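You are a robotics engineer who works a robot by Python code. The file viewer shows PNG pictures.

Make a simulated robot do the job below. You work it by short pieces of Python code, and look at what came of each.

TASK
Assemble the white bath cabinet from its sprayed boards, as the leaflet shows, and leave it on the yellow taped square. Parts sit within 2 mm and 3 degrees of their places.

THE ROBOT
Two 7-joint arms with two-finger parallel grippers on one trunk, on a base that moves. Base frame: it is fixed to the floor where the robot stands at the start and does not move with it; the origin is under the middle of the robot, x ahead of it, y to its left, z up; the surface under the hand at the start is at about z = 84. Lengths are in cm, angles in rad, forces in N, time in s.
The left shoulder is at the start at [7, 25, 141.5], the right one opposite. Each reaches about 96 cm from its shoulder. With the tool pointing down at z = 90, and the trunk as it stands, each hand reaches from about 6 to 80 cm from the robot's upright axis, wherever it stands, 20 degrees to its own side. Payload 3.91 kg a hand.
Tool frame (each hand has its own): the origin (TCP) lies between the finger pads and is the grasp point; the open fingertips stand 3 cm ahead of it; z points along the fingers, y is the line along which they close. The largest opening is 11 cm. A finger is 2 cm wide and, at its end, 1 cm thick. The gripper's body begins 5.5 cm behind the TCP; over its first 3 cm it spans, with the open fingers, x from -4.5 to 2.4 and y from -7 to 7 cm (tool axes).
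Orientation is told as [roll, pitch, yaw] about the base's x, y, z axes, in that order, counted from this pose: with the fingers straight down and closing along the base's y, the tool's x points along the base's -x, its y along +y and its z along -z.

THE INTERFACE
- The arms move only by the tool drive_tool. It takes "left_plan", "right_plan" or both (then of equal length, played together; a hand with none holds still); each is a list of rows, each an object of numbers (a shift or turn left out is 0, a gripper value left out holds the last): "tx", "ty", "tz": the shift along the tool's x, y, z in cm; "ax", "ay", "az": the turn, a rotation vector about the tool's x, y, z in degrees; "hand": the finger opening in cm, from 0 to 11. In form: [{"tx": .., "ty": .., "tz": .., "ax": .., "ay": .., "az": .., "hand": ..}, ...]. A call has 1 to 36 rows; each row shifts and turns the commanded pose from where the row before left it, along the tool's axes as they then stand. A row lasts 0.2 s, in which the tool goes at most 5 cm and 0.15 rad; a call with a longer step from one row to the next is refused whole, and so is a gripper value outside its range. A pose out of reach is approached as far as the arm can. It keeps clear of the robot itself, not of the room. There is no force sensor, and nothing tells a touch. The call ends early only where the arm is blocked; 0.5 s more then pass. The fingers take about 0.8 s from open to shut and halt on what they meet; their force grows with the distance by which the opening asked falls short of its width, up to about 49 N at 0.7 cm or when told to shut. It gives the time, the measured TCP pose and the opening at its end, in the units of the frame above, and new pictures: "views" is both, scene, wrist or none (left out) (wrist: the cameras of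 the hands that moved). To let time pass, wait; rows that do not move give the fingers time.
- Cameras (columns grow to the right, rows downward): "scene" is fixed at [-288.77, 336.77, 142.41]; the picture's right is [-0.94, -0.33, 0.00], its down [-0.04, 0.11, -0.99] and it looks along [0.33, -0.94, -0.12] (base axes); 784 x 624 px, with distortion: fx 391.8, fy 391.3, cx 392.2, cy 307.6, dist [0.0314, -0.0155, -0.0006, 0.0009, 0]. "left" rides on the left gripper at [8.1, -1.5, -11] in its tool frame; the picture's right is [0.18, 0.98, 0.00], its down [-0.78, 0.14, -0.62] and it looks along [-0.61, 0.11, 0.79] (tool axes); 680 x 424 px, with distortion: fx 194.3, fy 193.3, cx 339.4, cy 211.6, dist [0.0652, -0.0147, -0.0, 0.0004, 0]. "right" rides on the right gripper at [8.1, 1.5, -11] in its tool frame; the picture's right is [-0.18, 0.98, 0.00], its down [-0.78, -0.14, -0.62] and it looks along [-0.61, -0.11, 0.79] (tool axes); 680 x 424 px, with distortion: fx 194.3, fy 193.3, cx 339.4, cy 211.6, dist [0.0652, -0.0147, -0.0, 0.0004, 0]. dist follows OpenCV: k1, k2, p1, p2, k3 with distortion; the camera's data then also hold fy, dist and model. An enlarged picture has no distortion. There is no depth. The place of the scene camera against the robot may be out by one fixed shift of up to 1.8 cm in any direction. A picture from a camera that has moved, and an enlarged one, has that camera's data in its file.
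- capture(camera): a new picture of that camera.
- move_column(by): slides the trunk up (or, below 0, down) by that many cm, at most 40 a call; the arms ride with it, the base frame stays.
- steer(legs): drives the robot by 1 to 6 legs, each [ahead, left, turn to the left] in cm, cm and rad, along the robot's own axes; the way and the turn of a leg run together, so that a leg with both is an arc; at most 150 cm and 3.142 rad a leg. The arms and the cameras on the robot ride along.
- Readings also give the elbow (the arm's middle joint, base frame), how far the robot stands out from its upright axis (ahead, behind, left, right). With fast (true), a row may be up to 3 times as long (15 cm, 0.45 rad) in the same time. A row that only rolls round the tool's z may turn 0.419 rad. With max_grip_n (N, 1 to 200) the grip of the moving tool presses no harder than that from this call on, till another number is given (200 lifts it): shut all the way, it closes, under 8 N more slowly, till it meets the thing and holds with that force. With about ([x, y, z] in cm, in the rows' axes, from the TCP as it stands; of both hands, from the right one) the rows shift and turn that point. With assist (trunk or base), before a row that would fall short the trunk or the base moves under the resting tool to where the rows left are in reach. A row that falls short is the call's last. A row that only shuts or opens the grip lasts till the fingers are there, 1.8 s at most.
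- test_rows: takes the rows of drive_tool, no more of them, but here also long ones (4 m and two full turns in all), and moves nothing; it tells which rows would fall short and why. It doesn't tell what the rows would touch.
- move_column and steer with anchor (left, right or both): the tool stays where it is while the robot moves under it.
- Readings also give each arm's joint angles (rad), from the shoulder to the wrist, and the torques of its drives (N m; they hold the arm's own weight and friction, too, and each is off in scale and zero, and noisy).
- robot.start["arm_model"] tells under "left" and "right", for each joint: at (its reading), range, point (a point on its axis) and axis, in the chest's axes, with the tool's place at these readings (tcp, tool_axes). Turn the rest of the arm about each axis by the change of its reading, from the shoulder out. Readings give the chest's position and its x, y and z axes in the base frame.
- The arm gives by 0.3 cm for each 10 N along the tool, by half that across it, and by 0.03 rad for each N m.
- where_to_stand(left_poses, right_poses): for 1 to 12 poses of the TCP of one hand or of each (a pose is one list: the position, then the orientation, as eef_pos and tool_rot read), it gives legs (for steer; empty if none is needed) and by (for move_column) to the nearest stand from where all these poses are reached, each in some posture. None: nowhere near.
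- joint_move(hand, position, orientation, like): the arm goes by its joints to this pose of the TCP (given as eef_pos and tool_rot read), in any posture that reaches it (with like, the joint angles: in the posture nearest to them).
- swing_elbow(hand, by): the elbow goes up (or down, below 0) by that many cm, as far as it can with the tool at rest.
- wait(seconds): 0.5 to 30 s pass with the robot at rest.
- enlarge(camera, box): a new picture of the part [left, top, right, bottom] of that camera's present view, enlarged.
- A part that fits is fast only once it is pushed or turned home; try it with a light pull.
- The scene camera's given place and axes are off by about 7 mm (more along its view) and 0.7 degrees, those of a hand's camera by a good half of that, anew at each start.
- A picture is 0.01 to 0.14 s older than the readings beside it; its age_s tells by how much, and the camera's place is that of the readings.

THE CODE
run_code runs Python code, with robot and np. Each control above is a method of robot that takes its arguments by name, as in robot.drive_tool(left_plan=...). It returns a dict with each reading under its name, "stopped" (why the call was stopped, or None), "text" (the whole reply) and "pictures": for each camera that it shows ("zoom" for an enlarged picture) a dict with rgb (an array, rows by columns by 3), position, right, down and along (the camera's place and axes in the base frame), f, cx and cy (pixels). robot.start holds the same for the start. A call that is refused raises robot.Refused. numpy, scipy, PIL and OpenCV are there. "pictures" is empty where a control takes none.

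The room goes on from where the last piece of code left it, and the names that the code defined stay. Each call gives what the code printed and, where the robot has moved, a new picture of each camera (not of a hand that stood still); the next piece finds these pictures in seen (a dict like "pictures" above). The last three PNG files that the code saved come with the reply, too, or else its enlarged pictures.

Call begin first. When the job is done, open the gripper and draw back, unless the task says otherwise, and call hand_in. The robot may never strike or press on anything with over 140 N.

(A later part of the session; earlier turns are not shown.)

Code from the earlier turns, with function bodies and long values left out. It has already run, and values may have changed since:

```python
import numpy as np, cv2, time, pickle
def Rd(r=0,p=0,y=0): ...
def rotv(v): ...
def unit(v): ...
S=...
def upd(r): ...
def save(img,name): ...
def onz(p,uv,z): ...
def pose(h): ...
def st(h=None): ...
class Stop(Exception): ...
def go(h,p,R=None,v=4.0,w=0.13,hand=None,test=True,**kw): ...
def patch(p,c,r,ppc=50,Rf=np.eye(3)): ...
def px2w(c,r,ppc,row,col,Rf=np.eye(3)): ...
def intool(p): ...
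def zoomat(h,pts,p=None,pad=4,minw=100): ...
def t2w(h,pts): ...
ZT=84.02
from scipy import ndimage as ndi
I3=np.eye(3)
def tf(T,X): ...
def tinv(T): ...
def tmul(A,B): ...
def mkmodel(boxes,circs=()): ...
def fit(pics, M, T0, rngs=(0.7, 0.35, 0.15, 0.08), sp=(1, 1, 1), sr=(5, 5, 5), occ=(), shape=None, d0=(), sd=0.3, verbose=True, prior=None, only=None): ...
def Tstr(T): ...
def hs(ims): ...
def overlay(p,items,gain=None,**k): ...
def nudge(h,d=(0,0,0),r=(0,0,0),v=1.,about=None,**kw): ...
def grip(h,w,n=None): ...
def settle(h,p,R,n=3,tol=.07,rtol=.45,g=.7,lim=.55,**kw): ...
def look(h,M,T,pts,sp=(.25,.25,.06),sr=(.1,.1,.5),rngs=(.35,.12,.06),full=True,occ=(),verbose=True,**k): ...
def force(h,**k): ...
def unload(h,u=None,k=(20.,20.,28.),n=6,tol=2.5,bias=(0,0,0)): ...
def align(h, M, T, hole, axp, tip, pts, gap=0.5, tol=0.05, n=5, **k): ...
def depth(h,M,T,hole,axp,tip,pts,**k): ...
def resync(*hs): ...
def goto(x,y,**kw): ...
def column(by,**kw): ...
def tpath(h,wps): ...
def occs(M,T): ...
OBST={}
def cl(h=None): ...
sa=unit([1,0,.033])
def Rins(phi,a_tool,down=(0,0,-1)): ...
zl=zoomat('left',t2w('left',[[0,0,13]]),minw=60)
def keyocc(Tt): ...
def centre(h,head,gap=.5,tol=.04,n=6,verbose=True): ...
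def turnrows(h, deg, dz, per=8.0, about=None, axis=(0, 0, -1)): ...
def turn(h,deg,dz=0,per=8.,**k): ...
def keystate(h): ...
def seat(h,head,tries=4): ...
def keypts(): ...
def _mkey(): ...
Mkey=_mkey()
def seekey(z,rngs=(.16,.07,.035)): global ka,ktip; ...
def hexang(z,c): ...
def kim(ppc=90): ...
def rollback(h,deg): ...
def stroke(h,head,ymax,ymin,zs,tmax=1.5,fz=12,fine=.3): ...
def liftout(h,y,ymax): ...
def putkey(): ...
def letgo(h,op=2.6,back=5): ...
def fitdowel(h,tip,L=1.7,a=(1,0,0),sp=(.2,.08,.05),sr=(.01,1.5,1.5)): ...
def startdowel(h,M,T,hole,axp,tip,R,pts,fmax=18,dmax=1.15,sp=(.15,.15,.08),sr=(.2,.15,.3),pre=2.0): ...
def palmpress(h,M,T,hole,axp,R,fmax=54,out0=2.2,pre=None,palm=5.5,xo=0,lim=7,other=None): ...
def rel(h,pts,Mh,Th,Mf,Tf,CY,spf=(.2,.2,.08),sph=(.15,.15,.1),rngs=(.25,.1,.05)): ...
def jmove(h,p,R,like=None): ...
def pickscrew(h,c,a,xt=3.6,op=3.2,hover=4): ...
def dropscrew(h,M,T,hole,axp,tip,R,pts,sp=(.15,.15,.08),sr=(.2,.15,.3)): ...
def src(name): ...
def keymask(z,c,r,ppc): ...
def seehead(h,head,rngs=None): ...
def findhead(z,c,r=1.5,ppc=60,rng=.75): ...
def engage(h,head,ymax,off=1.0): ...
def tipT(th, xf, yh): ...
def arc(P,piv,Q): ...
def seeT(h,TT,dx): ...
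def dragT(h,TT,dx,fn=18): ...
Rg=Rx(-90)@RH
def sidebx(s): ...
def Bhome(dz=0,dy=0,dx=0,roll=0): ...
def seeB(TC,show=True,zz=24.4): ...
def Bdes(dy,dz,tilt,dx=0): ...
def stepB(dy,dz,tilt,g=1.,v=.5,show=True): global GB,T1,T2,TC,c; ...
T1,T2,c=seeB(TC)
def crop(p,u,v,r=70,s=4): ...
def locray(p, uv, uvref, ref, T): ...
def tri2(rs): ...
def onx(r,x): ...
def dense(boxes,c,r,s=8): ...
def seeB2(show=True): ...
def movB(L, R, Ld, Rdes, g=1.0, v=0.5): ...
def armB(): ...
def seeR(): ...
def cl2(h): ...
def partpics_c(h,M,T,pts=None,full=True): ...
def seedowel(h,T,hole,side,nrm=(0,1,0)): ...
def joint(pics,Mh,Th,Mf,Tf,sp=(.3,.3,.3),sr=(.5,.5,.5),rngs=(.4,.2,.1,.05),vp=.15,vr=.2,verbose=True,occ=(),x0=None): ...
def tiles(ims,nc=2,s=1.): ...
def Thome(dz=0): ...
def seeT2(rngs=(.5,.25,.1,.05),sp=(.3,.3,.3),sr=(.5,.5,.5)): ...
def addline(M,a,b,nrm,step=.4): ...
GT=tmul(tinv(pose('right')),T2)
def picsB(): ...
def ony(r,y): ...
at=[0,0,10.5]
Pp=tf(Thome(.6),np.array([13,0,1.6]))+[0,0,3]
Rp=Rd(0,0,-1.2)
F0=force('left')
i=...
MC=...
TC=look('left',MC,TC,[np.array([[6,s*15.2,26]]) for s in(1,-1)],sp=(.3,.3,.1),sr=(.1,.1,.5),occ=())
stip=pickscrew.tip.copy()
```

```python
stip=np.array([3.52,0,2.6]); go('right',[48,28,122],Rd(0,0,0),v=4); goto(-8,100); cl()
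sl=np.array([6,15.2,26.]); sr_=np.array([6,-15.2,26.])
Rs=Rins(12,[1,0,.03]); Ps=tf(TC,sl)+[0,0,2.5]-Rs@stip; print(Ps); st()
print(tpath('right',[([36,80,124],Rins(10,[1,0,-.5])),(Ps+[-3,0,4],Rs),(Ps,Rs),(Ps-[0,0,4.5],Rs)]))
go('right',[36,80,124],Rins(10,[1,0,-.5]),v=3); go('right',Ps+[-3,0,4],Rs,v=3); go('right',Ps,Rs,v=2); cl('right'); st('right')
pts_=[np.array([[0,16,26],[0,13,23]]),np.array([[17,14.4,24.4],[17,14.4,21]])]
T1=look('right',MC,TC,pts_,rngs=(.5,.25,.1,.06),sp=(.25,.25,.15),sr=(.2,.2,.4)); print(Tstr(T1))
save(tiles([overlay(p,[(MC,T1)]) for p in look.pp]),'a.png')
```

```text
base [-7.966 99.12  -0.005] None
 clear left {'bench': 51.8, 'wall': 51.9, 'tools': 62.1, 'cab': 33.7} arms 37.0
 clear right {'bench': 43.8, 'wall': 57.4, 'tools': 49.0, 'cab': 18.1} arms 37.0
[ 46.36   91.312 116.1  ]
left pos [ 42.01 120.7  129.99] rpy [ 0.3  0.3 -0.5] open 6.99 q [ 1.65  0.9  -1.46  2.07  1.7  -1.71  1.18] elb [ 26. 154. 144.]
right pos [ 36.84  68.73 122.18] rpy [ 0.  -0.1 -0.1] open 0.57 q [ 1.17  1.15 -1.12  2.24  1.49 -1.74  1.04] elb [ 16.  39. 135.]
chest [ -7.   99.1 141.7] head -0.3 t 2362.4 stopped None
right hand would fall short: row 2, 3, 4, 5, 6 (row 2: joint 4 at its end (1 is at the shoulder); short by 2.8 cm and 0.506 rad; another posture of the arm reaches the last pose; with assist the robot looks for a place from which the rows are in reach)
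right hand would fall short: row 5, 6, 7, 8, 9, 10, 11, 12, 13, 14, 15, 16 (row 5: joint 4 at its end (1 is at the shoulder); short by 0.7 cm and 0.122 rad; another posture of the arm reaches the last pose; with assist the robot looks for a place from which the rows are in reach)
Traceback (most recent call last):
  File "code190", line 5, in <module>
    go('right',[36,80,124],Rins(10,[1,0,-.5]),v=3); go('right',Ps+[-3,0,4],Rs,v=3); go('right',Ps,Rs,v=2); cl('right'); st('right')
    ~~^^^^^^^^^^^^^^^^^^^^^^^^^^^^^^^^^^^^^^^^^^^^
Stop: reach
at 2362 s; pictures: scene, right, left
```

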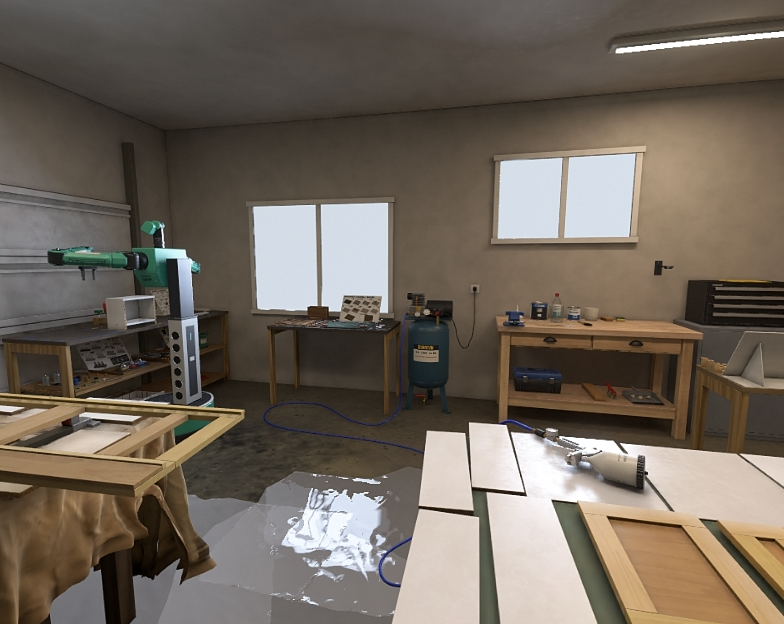

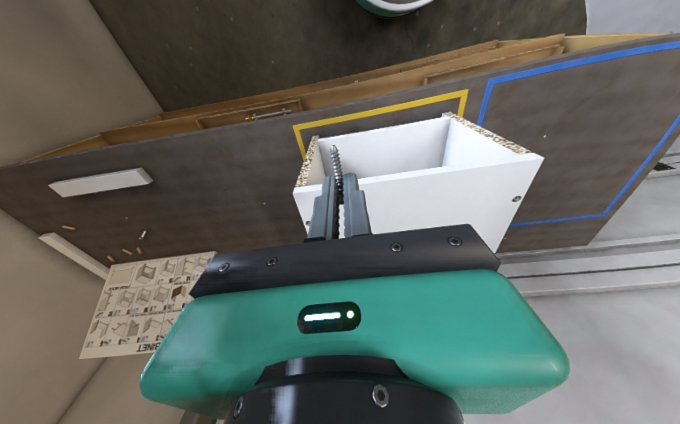

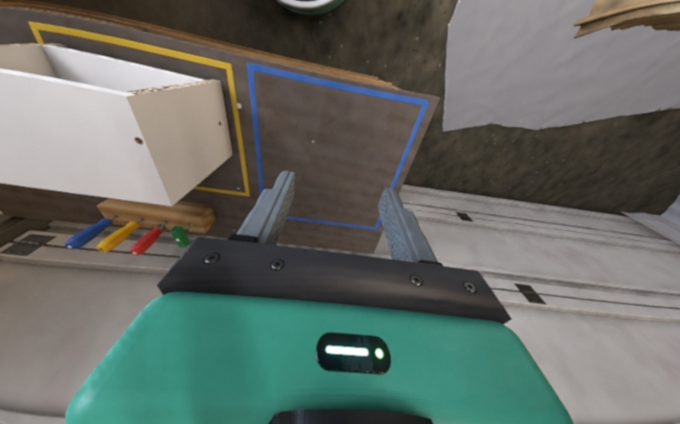

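```python
goto(-14,100)
wp=[([42,76,125],Rd(0,-30,5)),([46,84,124],Rs),(Ps+[-1,0,4],Rs),(Ps,Rs)]
print(tpath('right',wp+[(Ps-[0,0,4.5],Rs)]))
for p,R in wp: go('right',p,R,v=3); cl('right')
st('right')
pts_=[np.array([[0,16,26],[0,13,23]]),np.array([[17,14.4,24.4],[17,14.4,21]])]
T1=look('right',MC,TC,pts_,rngs=(.5,.25,.1,.06),sp=(.25,.25,.15),sr=(.2,.2,.4)); print(Tstr(T1))
save(tiles([overlay(p,[(MC,T1)]) for p in look.pp]),'a.png')
```

```text
base [-14.325 100.378  -0.005] None
every row is in reach
 clear right {'bench': 45.2, 'wall': 56.0, 'tools': 49.0, 'cab': 19.7} arms 31.9
 clear right {'bench': 29.9, 'wall': 57.3, 'tools': 45.6, 'cab': 8.1} arms 27.0
 clear right {'bench': 26.2, 'wall': 58.0, 'tools': 45.2, 'cab': 7.3} arms 21.9
 clear right {'bench': 22.0, 'wall': 56.9, 'tools': 42.5, 'cab': 4.3} arms 24.5
right pos [ 46.6   91.36 116.05] rpy [  0.3 -88.2  11.6] open 0.57 q [ 0.7   0.65 -1.28  2.03 -0.67 -1.05  1.51] elb [ 15.  53. 117.]
chest [-13.1 100.4 141.7] head -0.3 t 2370.7 stopped None
fit shift [-0.02 -0.01 -0.03] rot [ 0.03 -0.02 -0.09] sd [0.077 0.034 0.034] [0.06 0.19 0.25] n 106 med 0.004 inl 1.00 
[42.51 76.77 83.96] [ 0.06 -0.06 -1.16]
at 2371 s; pictures: scene, right, left, a.png
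```

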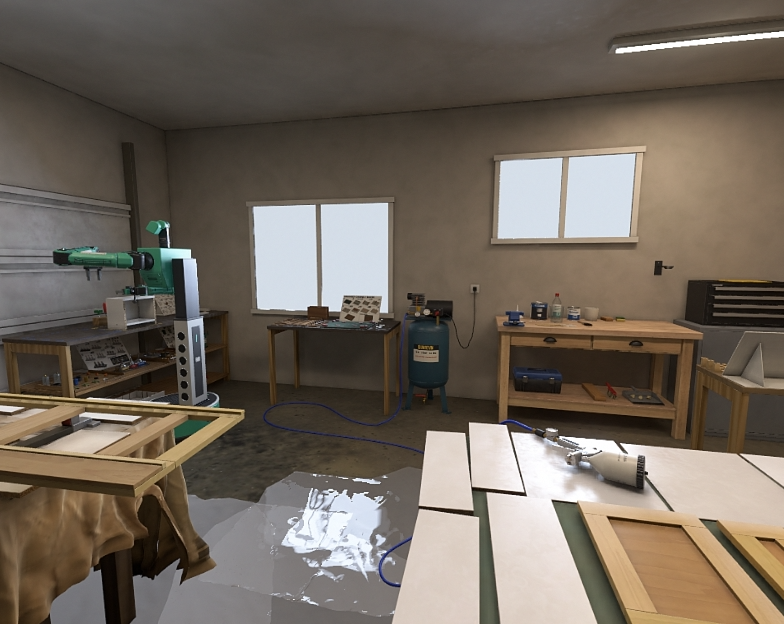

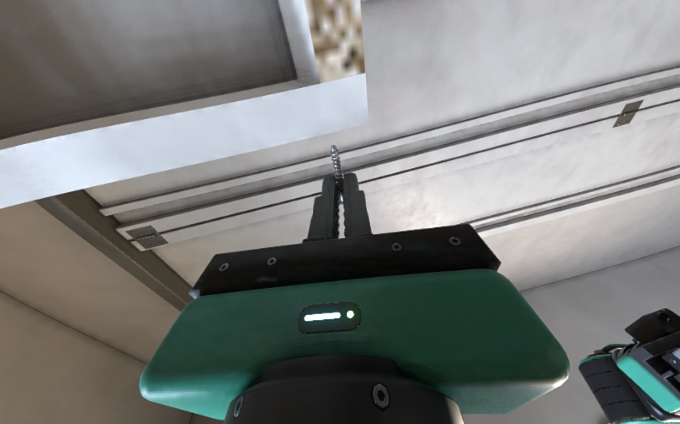

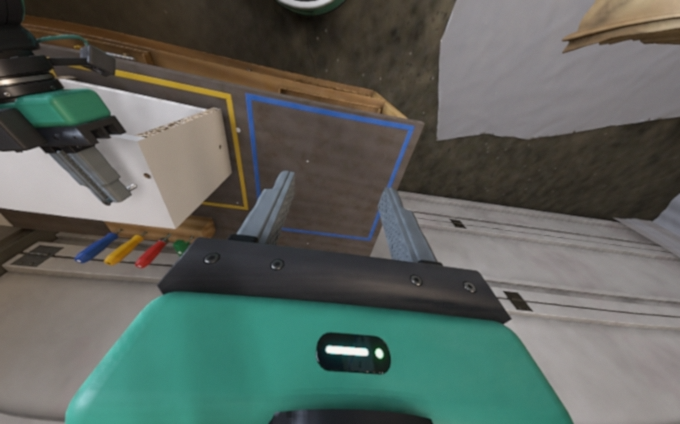

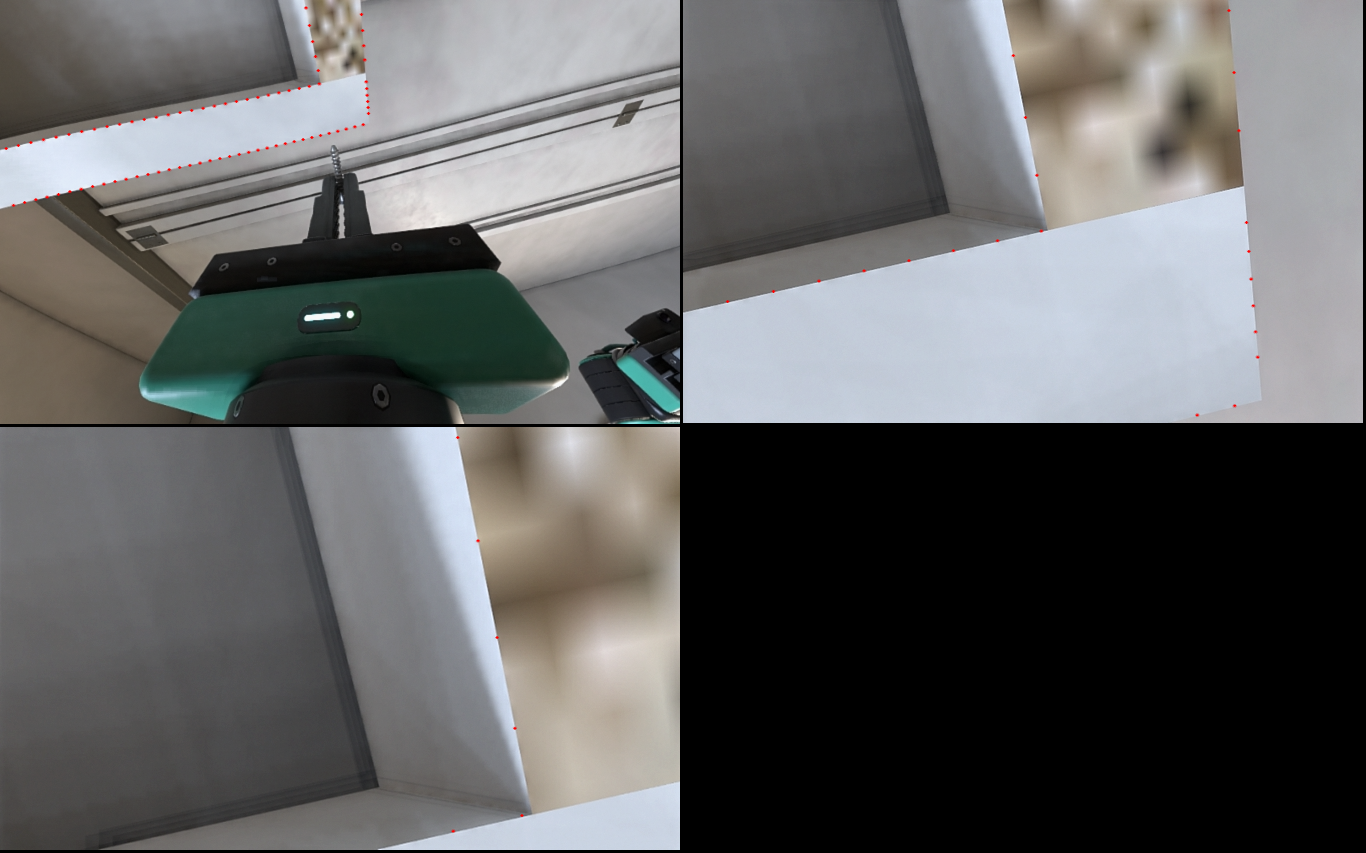

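```python
T1=dropscrew('right',MC,T1,sl,[0,0,-1],stip,Rs,pts_[:1])
zl=zoomat('left',tf(TC,np.array([sl+[0,0,3.5],sl-[0,0,1]])),minw=60); 
letgo('right',op=2.6,back=7); zl2=zoomat('left',tf(TC,np.array([sl+[0,0,3.5],sl-[0,0,1]])),minw=60); save(tiles([zl['rgb'],zl2['rgb']]),'a.png')
```

```text
clear right {'bench': 21.9, 'wall': 56.9, 'tools': 42.5, 'cab': 4.3} arms 24.6
fit shift [-0.09 -0.05 -0.04] rot [-0.   -0.01 -0.11] sd [0.08  0.038 0.029] [0.07 0.15 0.31] n 101 med 0.004 inl 1.00 
  align lat [ 0.02 -0.04  0.  ] gap 0.64 sd [0.06 0.02 0.03] inl 0.98
-0.38:-1 -0.05:0 0.01:0 0.27:-0 0.57:2 0.68:6 depth 0.67 [-0.04 -0.06  0.  ] [ 2.6  0.5 -6.3]
Traceback (most recent call last):
  File "code192", line 1, in <module>
    T1=dropscrew('right',MC,T1,sl,[0,0,-1],stip,Rs,pts_[:1])
Stop: screw not in
at 2376 s; pictures: scene, right, 3464_zoom.png, 3469_zoom.png, 3477_zoom.png
```

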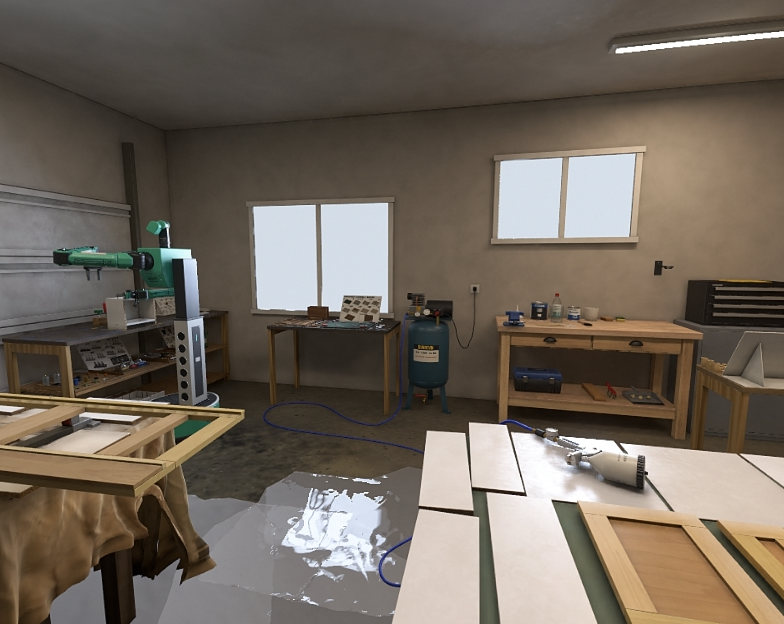

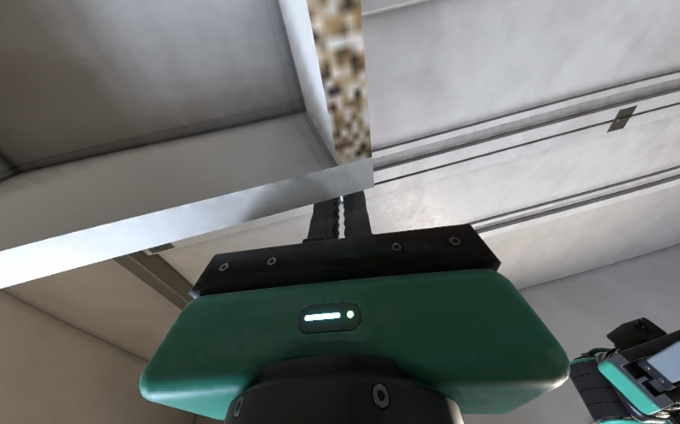

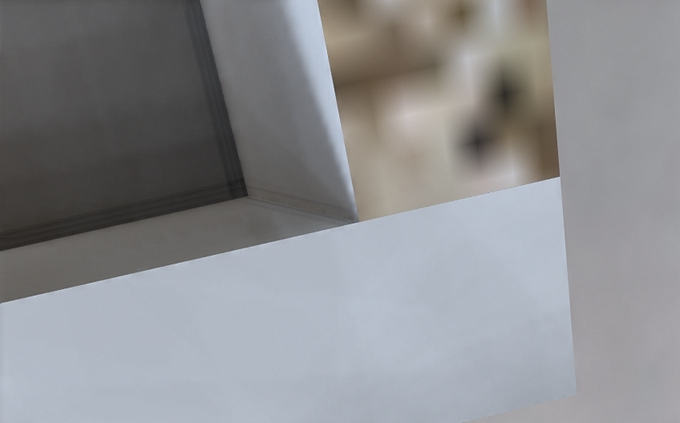

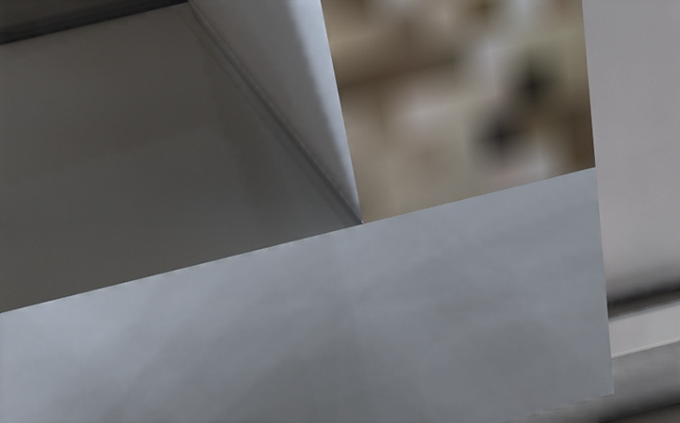

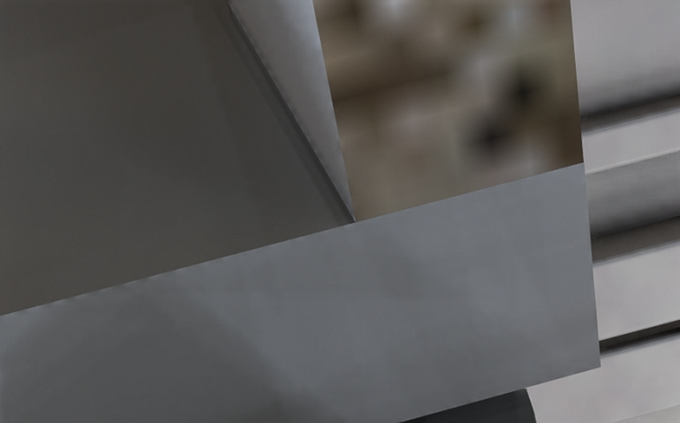

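```python
zl=zoomat('left',tf(TC,np.array([sl+[0,0,2],sl-[0,0,.5]])),minw=45); ims=[zl['rgb']]
F0=np.array([0,0,0.]); p0=t2w('right',stip); nudge('right',[-.15,0,.1]); print(force('right',at=stip))
for i in range(9):
    nudge('right',[0,0,-.22]); F=force('right',at=stip); d=.67+(p0-t2w('right',stip))[2]; print(round(d,2),F)
    if F[2]<-6 or d>2.3: break
    if np.linalg.norm(F[:2])>2.5: nudge('right',[-F[0]/30,-F[1]/30,0])
zl=zoomat('left',tf(TC,np.array([sl+[0,0,2],sl-[0,0,.5]])),minw=45); ims.append(zl['rgb']); save(tiles(ims),'a.png')
```

```text
[-0.6 -3.1  1.8]
0.84 [ 0.  -1.7 -1. ]
1.17 [-2.4 -2.7  0.2]
1.42 [ 0.4  0.  -0.5]
1.59 [0.6 0.3 0. ]
1.71 [ 1.2  0.1 -1.9]
1.92 [ 4.2  1.6 -5.4]
1.92 [ 1.4  0.1 -9.1]
at 2381 s; pictures: scene, right, a.png
```

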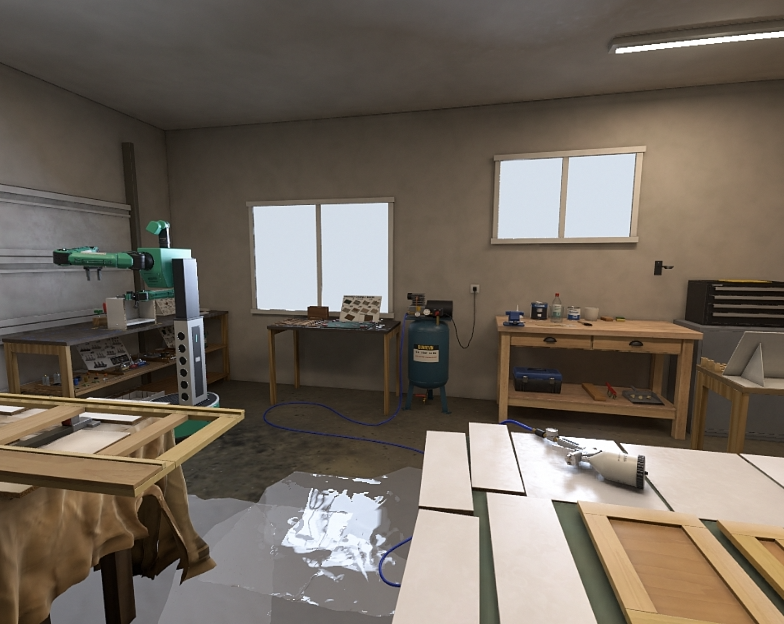

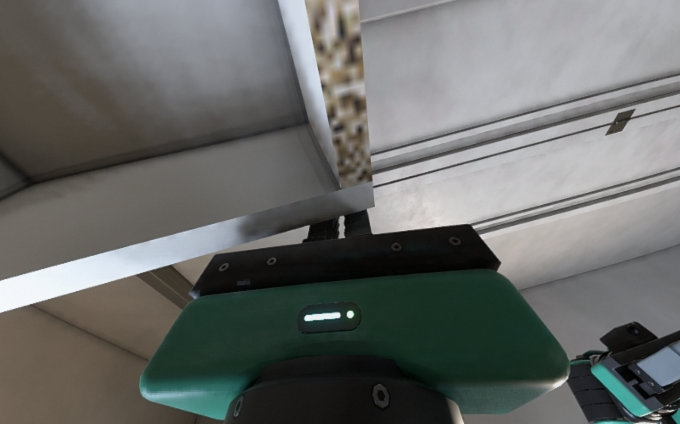

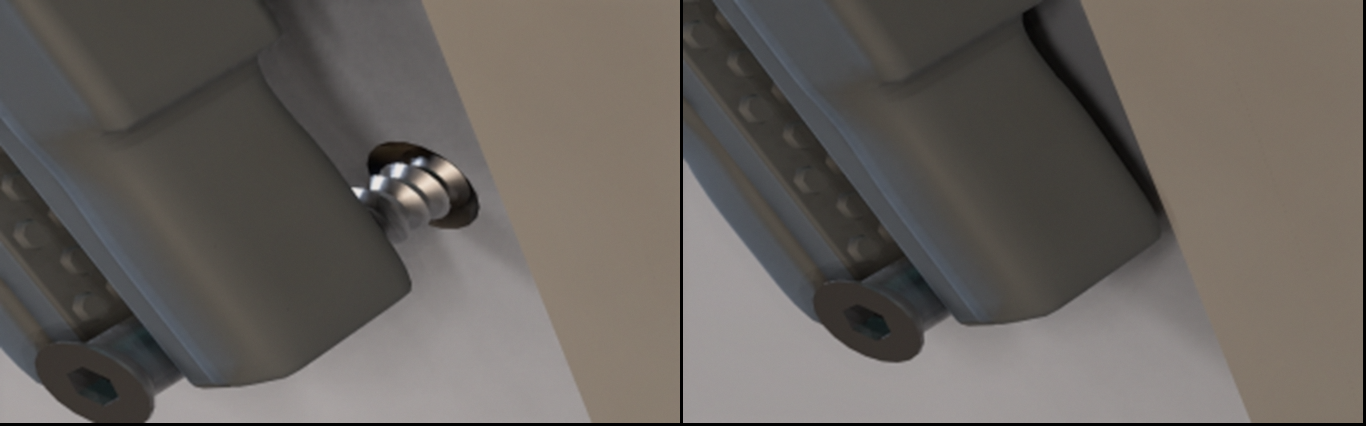

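```python
nudge('right',[0,0,.35]); letgo('right',op=2.6,back=5); nudge('right',[0,0,10],v=2)
zl2=zoomat('left',tf(TC,np.array([sl+[0,0,3.5],sl-[0,0,1]])),minw=50)
OBST['cab']=occs(MC,TC)+[(TC,sl-[.6,.6,0],sl+[.6,.6,3.3])]
go('right',[42,76,125],Rd(0,-30,5),v=3); go('right',[38,66,123],Rd(0,0,0),v=3); cl()
goto(3,50); cl()
go('right',[62,-1,104],Rd(0,0,-52),v=4); cl('right'); st('right')
pickscrew('right',[64.9,-3.8],[-.62,.79]); cl('right'); nudge('right',[-4,2,10],v=2); save(hs([cv2.resize(zl2['rgb'],(340,212)),pickscrew.im]),'a.png'); print(pickscrew.tip)
```

```text
clear left {'bench': 51.7, 'wall': 58.3, 'tools': 66.4, 'cab': 33.5} arms 37.0
 clear right {'bench': 44.6, 'wall': 56.1, 'tools': 48.3, 'cab': 18.7} arms 37.0
base [ 3.291 50.947 -0.001] None
 clear left {'bench': 51.6, 'wall': 40.8, 'tools': 41.3, 'cab': 25.6} arms 37.0
 clear right {'bench': 43.2, 'wall': 23.9, 'tools': 48.4, 'cab': 41.5} arms 37.0
 clear right {'bench': 25.6, 'wall': 23.5, 'tools': 55.2, 'cab': 50.3} arms 37.0
right pos [ 62.13  -1.02 104.04] rpy [ -0.1  -0.2 -52.2] open 2.54 q [ 0.84  1.1  -1.02  1.44  1.27 -1.42  1.18] elb [ 26.  -9. 129.]
chest [  4.2  51.  141.8] head -0.1 t 2395.4 stopped None
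 clear right {'bench': 12.9, 'wall': 24.8, 'tools': 55.1, 'cab': 49.9} arms 37.0
{'tip': array([63.265, -2.036, 84.44 ]), 'head': array([66.314, -6.379, 84.44 ]), 'c': array([64.789, -4.208, 84.44 ]), 'a': array([-0.575,  0.818,  0.   ]), 'L': np.float64(5.306623004834934)}
opening 0.55 tip in tool [3.658 0.    2.72 ] [ 0.5 -0.5 -0.6]
 clear right {'bench': 10.3, 'wall': 26.1, 'tools': 54.4, 'cab': 49.8} arms 37.0
[3.658 0.    2.72 ]
at 2405 s; pictures: scene, right, left, a.png
```

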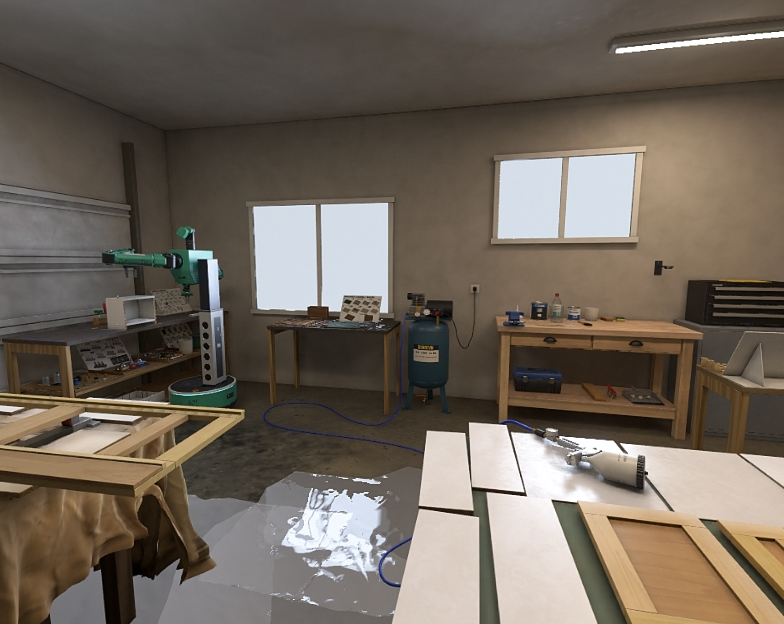

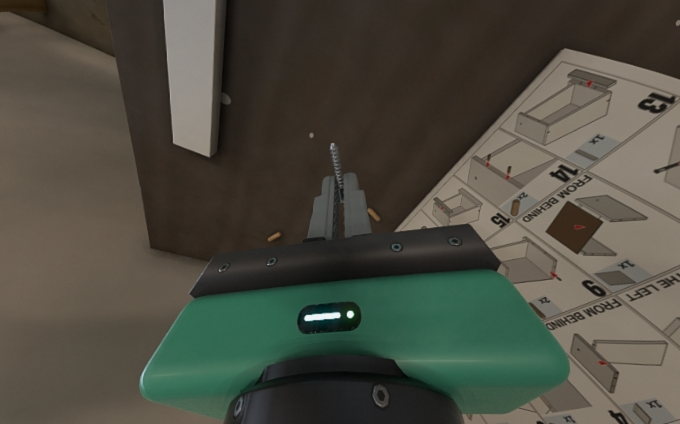

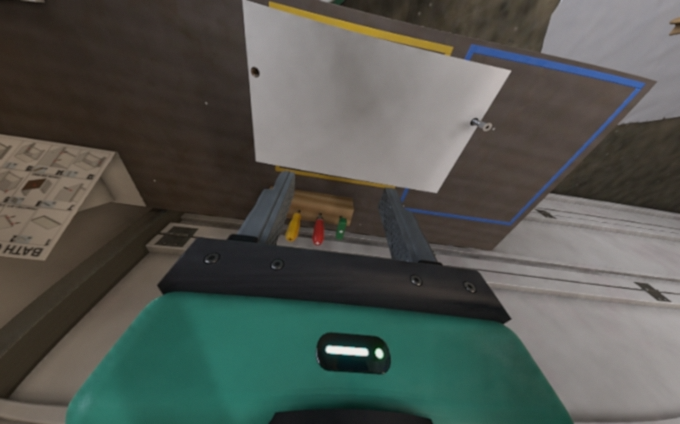

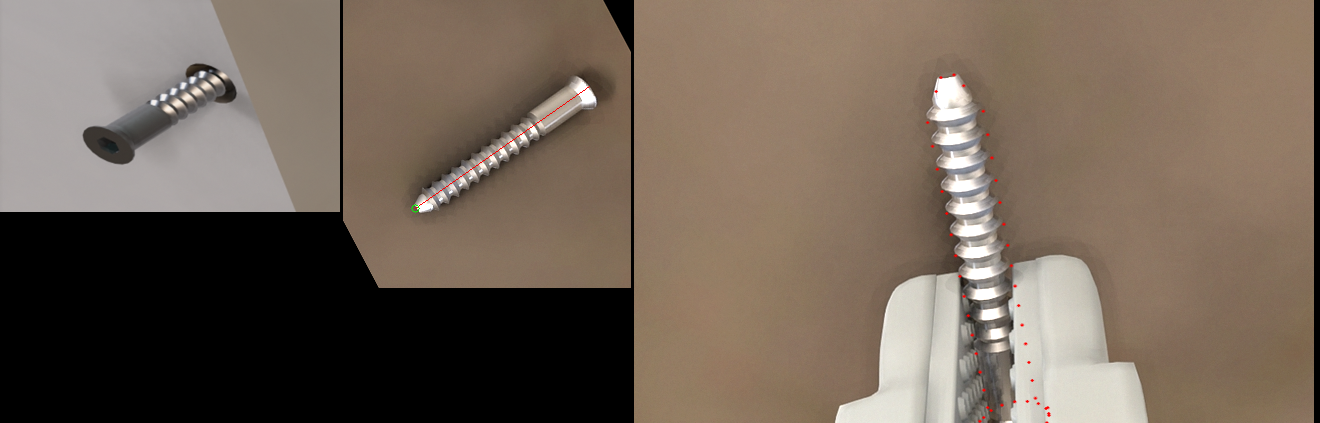

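```python
code='''
def dropscrew(h,M,T,hole,axp,tip,R,pts,sp=(.15,.15,.08),sr=(.2,.15,.3)):
    axp=np.array(axp,float); u=T[1]@axp
    go(h,tf(T,hole)-u*2.5-R@tip,R); cl(h)
    T=look(h,M,T,pts,rngs=(.5,.25,.1,.06),sp=np.array(sp)*2,sr=sr); dropscrew.im=overlay(look.pp[0],[(M,T)])
    settle(h,tf(T,hole)-u*.7-R@tip,R,n=1,v=.8); F0=force(h,at=tip)
    T,gap=align(h,M,T,hole,axp,tip,pts,gap=.4,tol=.07,sp=sp,sr=sr); out=[]; p0=t2w(h,tip); n=0
    for i in range(18):
        nudge(h,u*.25); F=force(h,at=tip)-F0; d=-gap+(t2w(h,tip)-p0)@u; out.append('%.2f:%.0f'%(d,F@u)); lat=F-u*(F@u)
        if F@u>6 and d<1.55 and n<3: n+=1; nudge(h,-unit(lat)*.13-u*.3); out.append(str(lat.round(1))); continue
        if F@u>6 or d>2.3: break
    T,d,lat=depth(h,M,T,hole,axp,tip,pts,sp=np.array(sp)*2,sr=sr); print(' '.join(out),'depth',round(d,2),lat,F)
    if d<1.55: raise Stop('screw not in')
    nudge(h,-u*.25); return T
'''
open('lib41.py','w').write(code); exec(code)
stip=np.array([3.62,0,2.7]); go('right',[52,15,122],Rd(0,0,0),v=4); goto(-12,72); cl()
Rs=Rins(25,[1,0,.03]); Ps=tf(TC,sr_)+[0,0,2.5]-Rs@stip
wp=[([42,45,124],Rd(0,-30,10)),([45,54,122],Rs),(Ps+[-1,-1,3],Rs),(Ps,Rs)]
print(tpath('right',wp+[(Ps-[0,0,4.5],Rs)]))
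for p,R in wp: go('right',p,R,v=3); cl('right')
pts_=[np.array([[0,-16,26],[0,-13,23]]),np.array([[18,-16,26],[18,-16,21]])]
T1=dropscrew('right',MC,TC,sr_,[0,0,-1],stip,Rs,pts_); save(tiles([overlay(p,[(MC,T1)]) for p in look.pp]),'a.png')
letgo('right',op=2.6,back=5); nudge('right',[0,0,8],v=2)
OBST['cab']+=[(TC,sr_-[.6,.6,0],sr_+[.6,.6,3.3])]
```

```text
base [-11.905  72.238  -0.001] None
 clear left {'bench': 51.9, 'wall': 56.0, 'tools': 54.2, 'cab': 23.8} arms 37.0
 clear right {'bench': 43.8, 'wall': 43.2, 'tools': 51.1, 'cab': 25.7} arms 37.0
every row is in reach
 clear right {'bench': 44.5, 'wall': 45.0, 'tools': 50.5, 'cab': 22.2} arms 35.4
 clear right {'bench': 28.3, 'wall': 48.2, 'tools': 45.7, 'cab': 11.9} arms 31.4
 clear right {'bench': 25.7, 'wall': 52.5, 'tools': 43.9, 'cab': 8.0} arms 27.6
 clear right {'bench': 22.5, 'wall': 54.4, 'tools': 42.0, 'cab': 5.8} arms 28.3
 clear right {'bench': 22.5, 'wall': 54.5, 'tools': 41.9, 'cab': 5.8} arms 28.3
fit shift [-0.05 -0.1  -0.07] rot [-0.04  0.1  -0.07] sd [0.107 0.034 0.02 ] [0.04 0.05 0.12] n 265 med 0.005 inl 0.99 
  align lat [ 0.05 -0.02  0.  ] gap 0.67 sd [0.03 0.01 0.01] inl 0.99
  align lat [-0.07 -0.09  0.  ] gap 0.34 sd [0.03 0.01 0.01] inl 0.97
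  align lat [-0.06 -0.09  0.  ] gap 0.34 sd [0.03 0.01 0.01] inl 0.98
  align lat [0.03 0.02 0.  ] gap 0.36 sd [0.03 0.01 0.01] inl 0.99
-0.08:-0 0.26:0 0.39:1 0.72:1 0.79:2 1.20:1 1.40:1 1.73:1 1.84:4 1.87:8 depth 1.85 [0.01 0.   0.  ] [ 0.5  1.5 -8.1]
at 2429 s; pictures: scene, right, left, a.png
```

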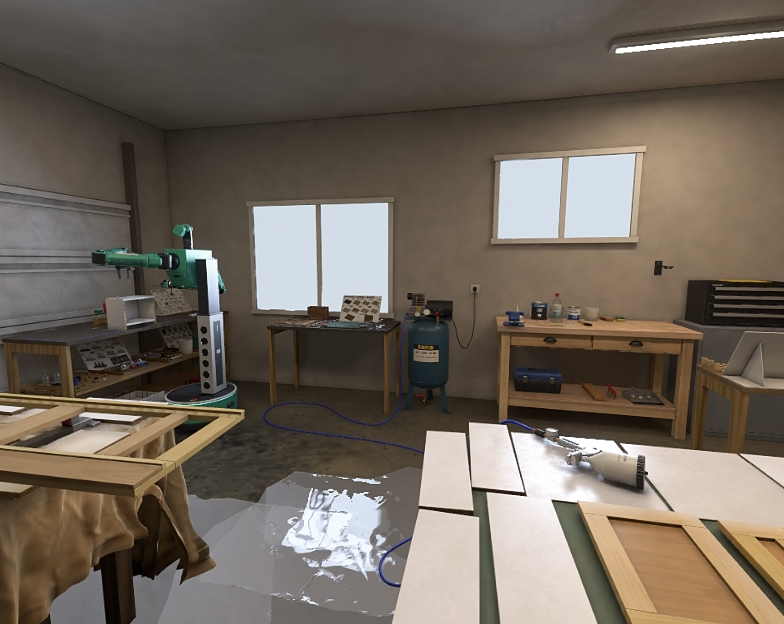

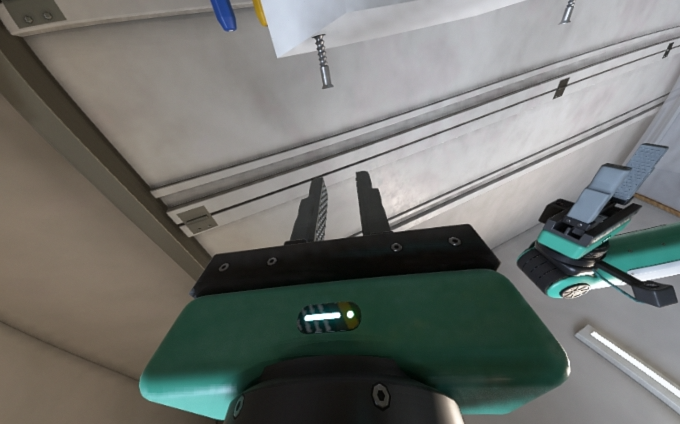

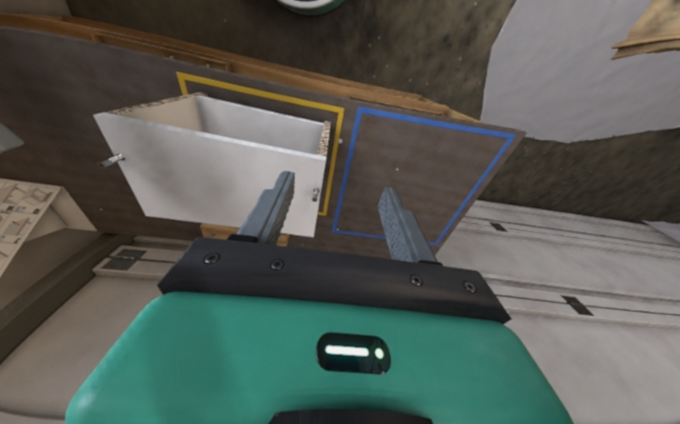

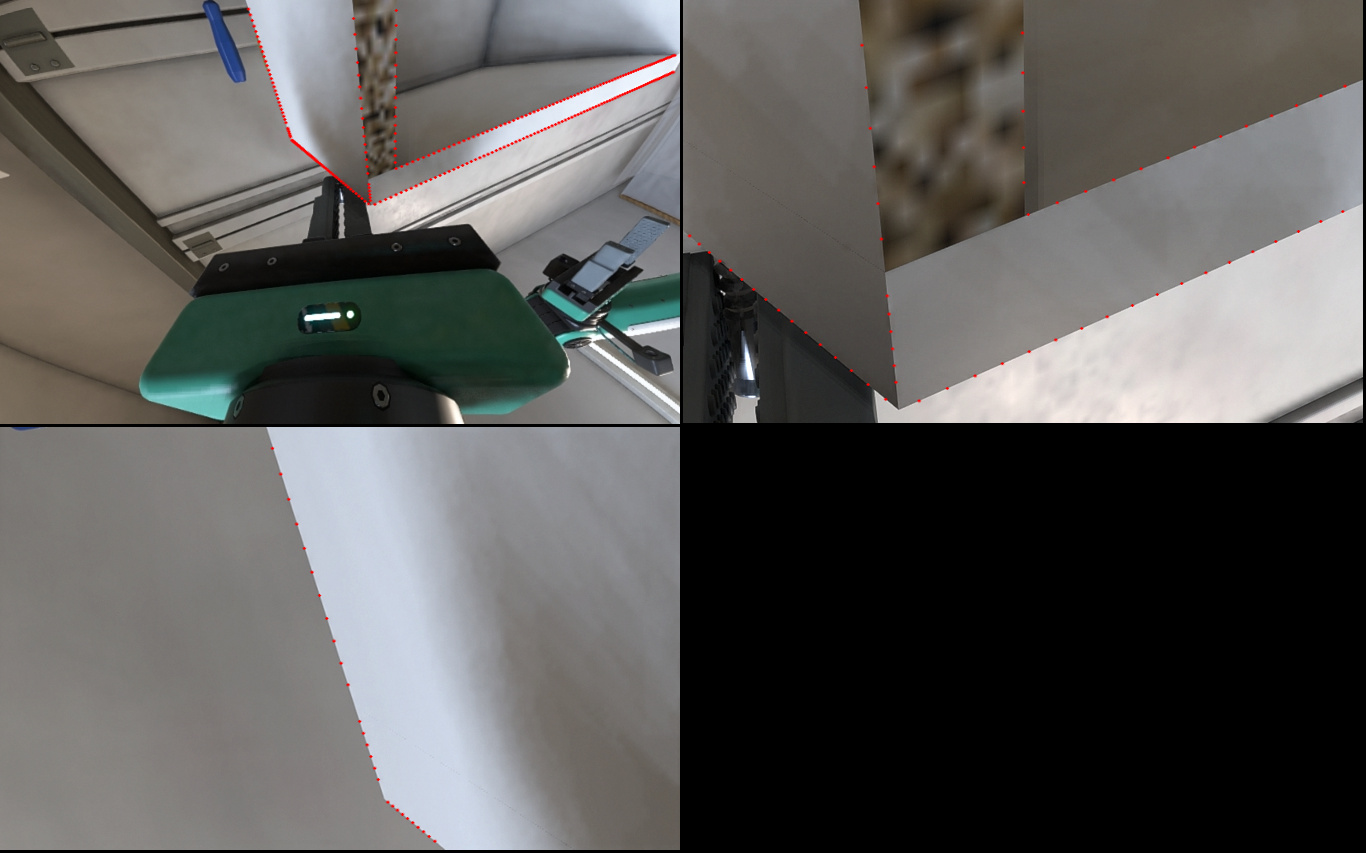

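```python
go('right',[40,44,123],Rd(0,-30,10),v=3); go('right',[34,38,122],Rd(0,0,0),v=3)
go('left',[46,100,128],Rd(0,0,-90),v=4); goto(5,62); cl(); column(-8); st(); cl()
go('left',[80,84,118],Rd(0,0,-90),v=3,hand=9); cl2('left')
go('left',[84.57,79.05,106],Rd(0,0,-90),v=3); r=upd(robot.swing_elbow(hand='left',by=8)); resync('left'); cl2('left'); st('left')
z=zoomat('left',[[84.57,79.03,97.6]],minw=120)
def keytop(z,c):
    im=patch(z,c,1.6,50).astype(float); m=(im.min(2)>.62*im.max(2))&(im[...,1]>np.median(im[...,1])*1.1); lab,n=ndi.label(ndi.binary_opening(m,iterations=3)); 
    i=1+np.argmax([(lab==k).sum() for k in range(1,n+1)]); return px2w(c,1.6,50,*ndi.center_of_mass(lab==i),I3),(lab==i).sum()/2500
kt,A=keytop(z,np.array([84.57,79.03,97.6])); print(kt,A); save(overlay(z,[np.array([kt,kt+[3.6,0,0],kt-[3.6,0,0]])]),'a.png')
```

```text
base [ 4.994 62.066 -0.001] None
 clear left {'bench': 49.5, 'wall': 29.6, 'tools': 35.3, 'cab': 21.5} arms 37.0
 clear right {'bench': 43.3, 'wall': 33.0, 'tools': 44.0, 'cab': 30.3} arms 37.0
chest z 133.62 None
left pos [ 62.79  89.97 119.82] rpy [  0.2  -0.1 -89.9] open 6.99 q [ 1.57  0.92 -1.42  1.83  1.6  -1.71 -0.66] elb [ 38. 118. 134.]
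right pos [ 50.91  27.94 114.2 ] rpy [ 0.1 -0.2  0. ] open 2.54 q [ 0.94  1.18 -0.84  2.18  1.45 -1.81  0.91] elb [ 27.   1. 125.]
chest [  5.8  62.  133.6] head -0.1 t 2440.1 stopped None
 clear left {'bench': 41.7, 'wall': 29.6, 'tools': 28.9, 'cab': 14.2} arms 37.0
 clear right {'bench': 35.6, 'wall': 33.0, 'tools': 40.3, 'cab': 27.2} arms 37.0
 arm {'bench': 43.5, 'wall': 14.7, 'tools': 30.1, 'cab': 16.7} hand {'bench': 40.1, 'wall': 12.6, 'tools': 21.0, 'cab': 18.9}
 arm {'bench': 36.3, 'wall': 9.7, 'tools': 16.7, 'cab': 16.0} hand {'bench': 27.7, 'wall': 7.5, 'tools': 7.9, 'cab': 17.0}
left pos [ 84.9   78.81 106.05] rpy [  0.1   0.1 -89.9] open 9.0 q [ 1.66  0.2  -2.16  0.78  2.05 -1.25 -1.1 ] elb [ 52.  93. 136.]
chest [  6.   61.9 133.6] head -0.1 t 2447.7 stopped None
[84.947 79.063 97.6  ] 0.5716
at 2448 s; pictures: scene, right, left, a.png
```

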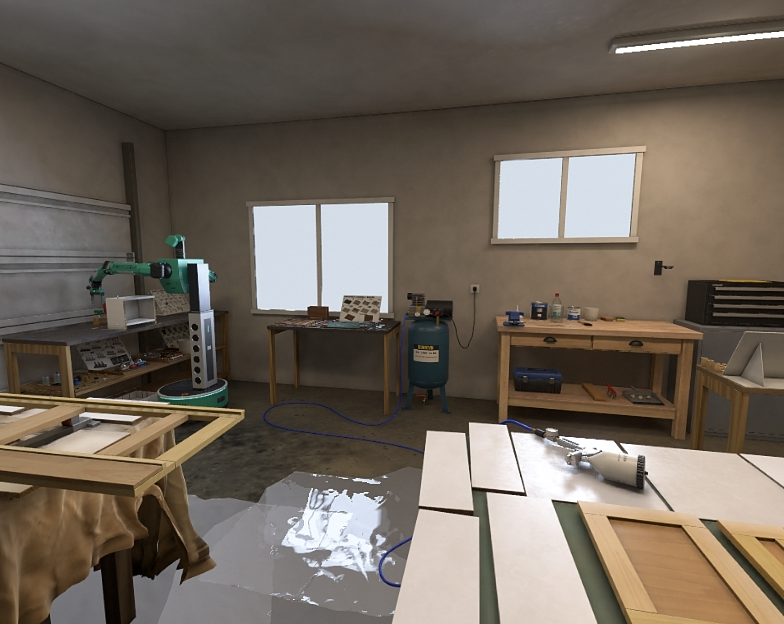

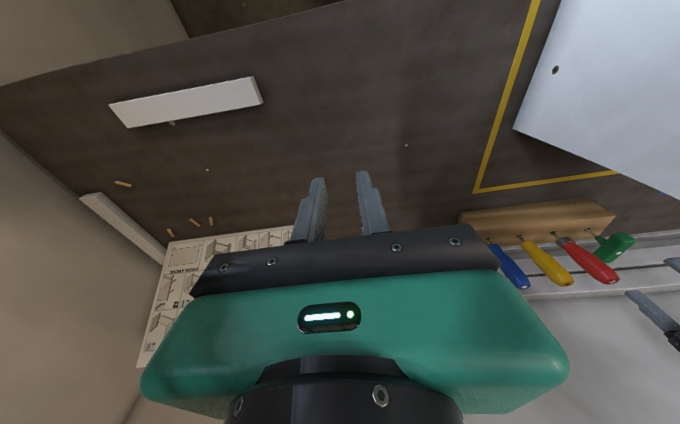

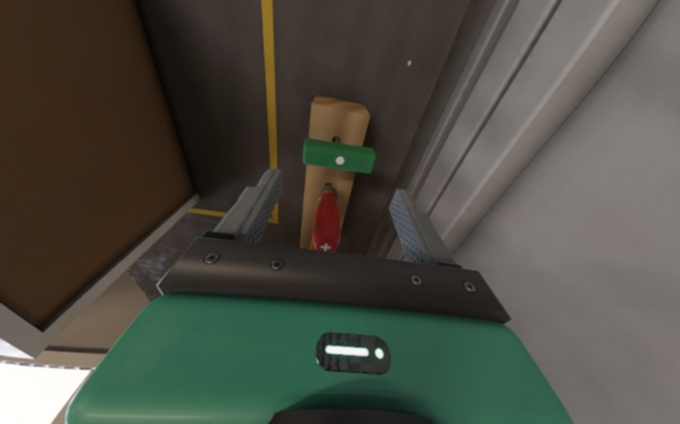

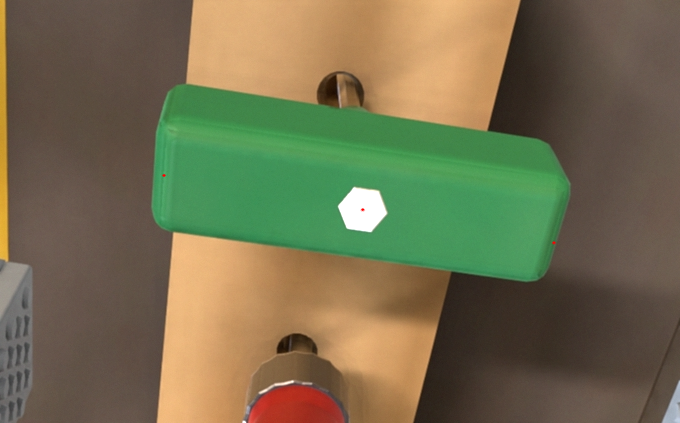

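```python
go('left',[84.7,79.06,100.5],Rd(0,0,-90),v=1.5,hand=9.4); cl2('left')
print(settle('left',[84.65,79.06,98.1],Rd(0,0,-90),v=1)); zg=pose('left')[0][2]
print(grip('left',0,200), force('left'))
nudge('left',[0,0,1]); print(force('left')); nudge('left',[0,0,10],v=2)
go('left',[78,86,122],Rd(0,0,-90),v=3); go('left',[56,84,130],Rd(0,0,-90),v=3); cl2('left')
ktip=np.array([0,.05,zg-84.6]); ktop=np.array([0,.02,zg-97.6]); ka=unit(ktip-ktop)
z=zoomat('left',[t2w('left',ktip)],minw=60); print(seekey(z,rngs=(.3,.16,.07,.035)),fit.last['inl'],ktip,S['left_opening'])
save(overlay(z,[tf(z['T'],tf((ktip,rotv(np.cross([0,0,1.],ka))),Mkey['P'][::3]))]),'a.png')
```

```text
arm {'bench': 30.7, 'wall': 9.8, 'tools': 11.4, 'cab': 12.8} hand {'bench': 22.1, 'wall': 7.7, 'tools': 2.6, 'cab': 16.5}
(array([0.055, 0.01 , 0.02 ]), array([-0.057, -0.057, -0.103]))
7.54 [-0.6  1.4 -0. ]
[0.6 0.7 1. ]
 arm {'bench': 49.1, 'wall': 38.6, 'tools': 48.8, 'cab': 31.5} hand {'bench': 51.7, 'wall': 36.5, 'tools': 38.9, 'cab': 23.3}
[0.015 0.092 0.   ] 1.0 [ 0.015  0.142 13.48 ] 7.54
at 2460 s; pictures: scene, left, a.png
```

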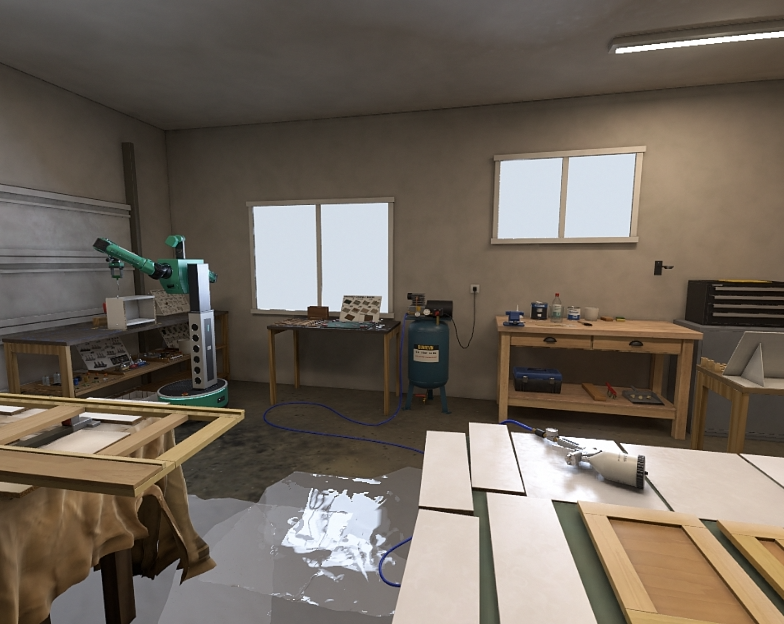

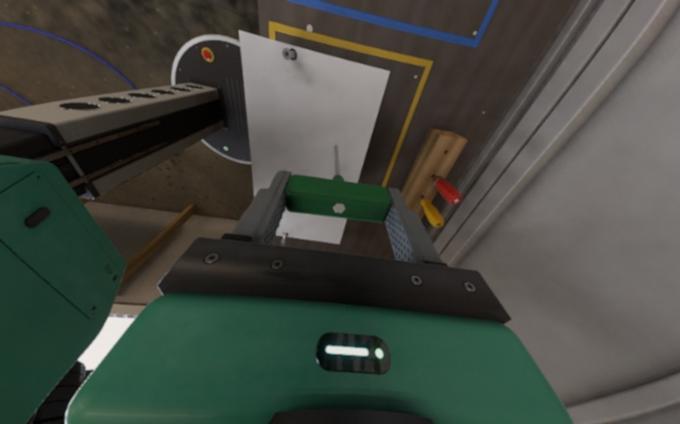

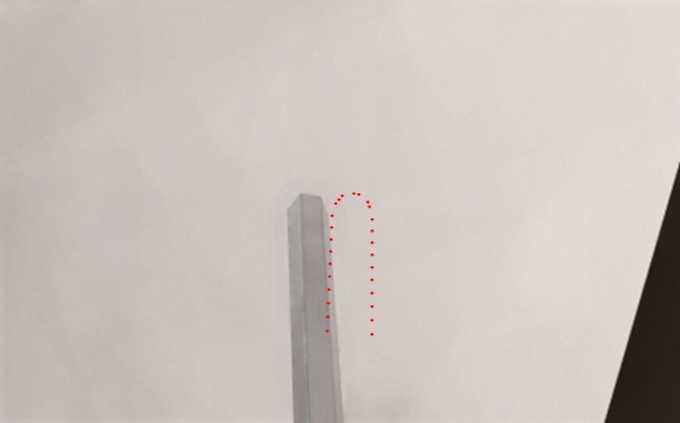

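```python
ktip=onz(intool(z),[[308,209]],13.48); z2=zoomat('left',[t2w('left',ktop)],minw=60); save(z2['rgb'],'b.png'); ktop=np.array([0,.02,.48]); ka=unit(ktip-ktop)
print(seekey(z),fit.last['inl'],ktip); KOP=7.54
save(overlay(z,[tf(z['T'],tf((ktip,rotv(np.cross([0,0,1.],ka))),Mkey['P'][::3]))]),'a.png')
column(14); goto(-9,68); cl()
Pg=tf(TC,np.array([3.0,0,25.2])); Rgc=TC[1]@Rg
wp=[([34,40,124],Rd(0,0,60)),([35,55,114],Rgc),(Pg+[-9,0,0],Rgc),(Pg,Rgc)]
print(tpath('right',wp))
for p,R in wp[:3]: go('right',p,R,v=3,hand=3.6); cl('right')
st()
```

```text
[-0.026 -0.002  0.   ] 1.0 [-0.08  -0.339 13.48 ]
chest z 147.49 None
base [-9.146 68.137 -0.004] None
 clear left {'bench': 65.6, 'wall': 50.5, 'tools': 59.2, 'cab': 36.4} arms 37.0
 clear right {'bench': 49.8, 'wall': 39.1, 'tools': 55.1, 'cab': 30.5} arms 37.0
every row is in reach
 clear right {'bench': 45.6, 'wall': 41.1, 'tools': 52.3, 'cab': 26.9} arms 37.0
 clear right {'bench': 25.1, 'wall': 51.5, 'tools': 54.1, 'cab': 13.4} arms 37.0
 clear right {'bench': 20.0, 'wall': 68.3, 'tools': 50.4, 'cab': 11.9} arms 33.5
left pos [ 41.86  90.25 143.99] rpy [ -0.1   0.4 -90.2] open 7.54 q [ 2.37  0.78 -2.13  1.97  2.08 -1.42 -0.57] elb [ 20. 120. 168.]
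right pos [ 36.54  76.73 109.2 ] rpy [-89.6  -0.3  88.8] open 3.56 q [ 0.6   0.12 -1.72  1.69 -0.98 -1.71  0.09] elb [ 20.  40. 114.]
chest [ -8.1  68.2 147.4] head -0.3 t 2472.5 stopped None
at 2473 s; pictures: scene, right, left, b.png, a.png
```

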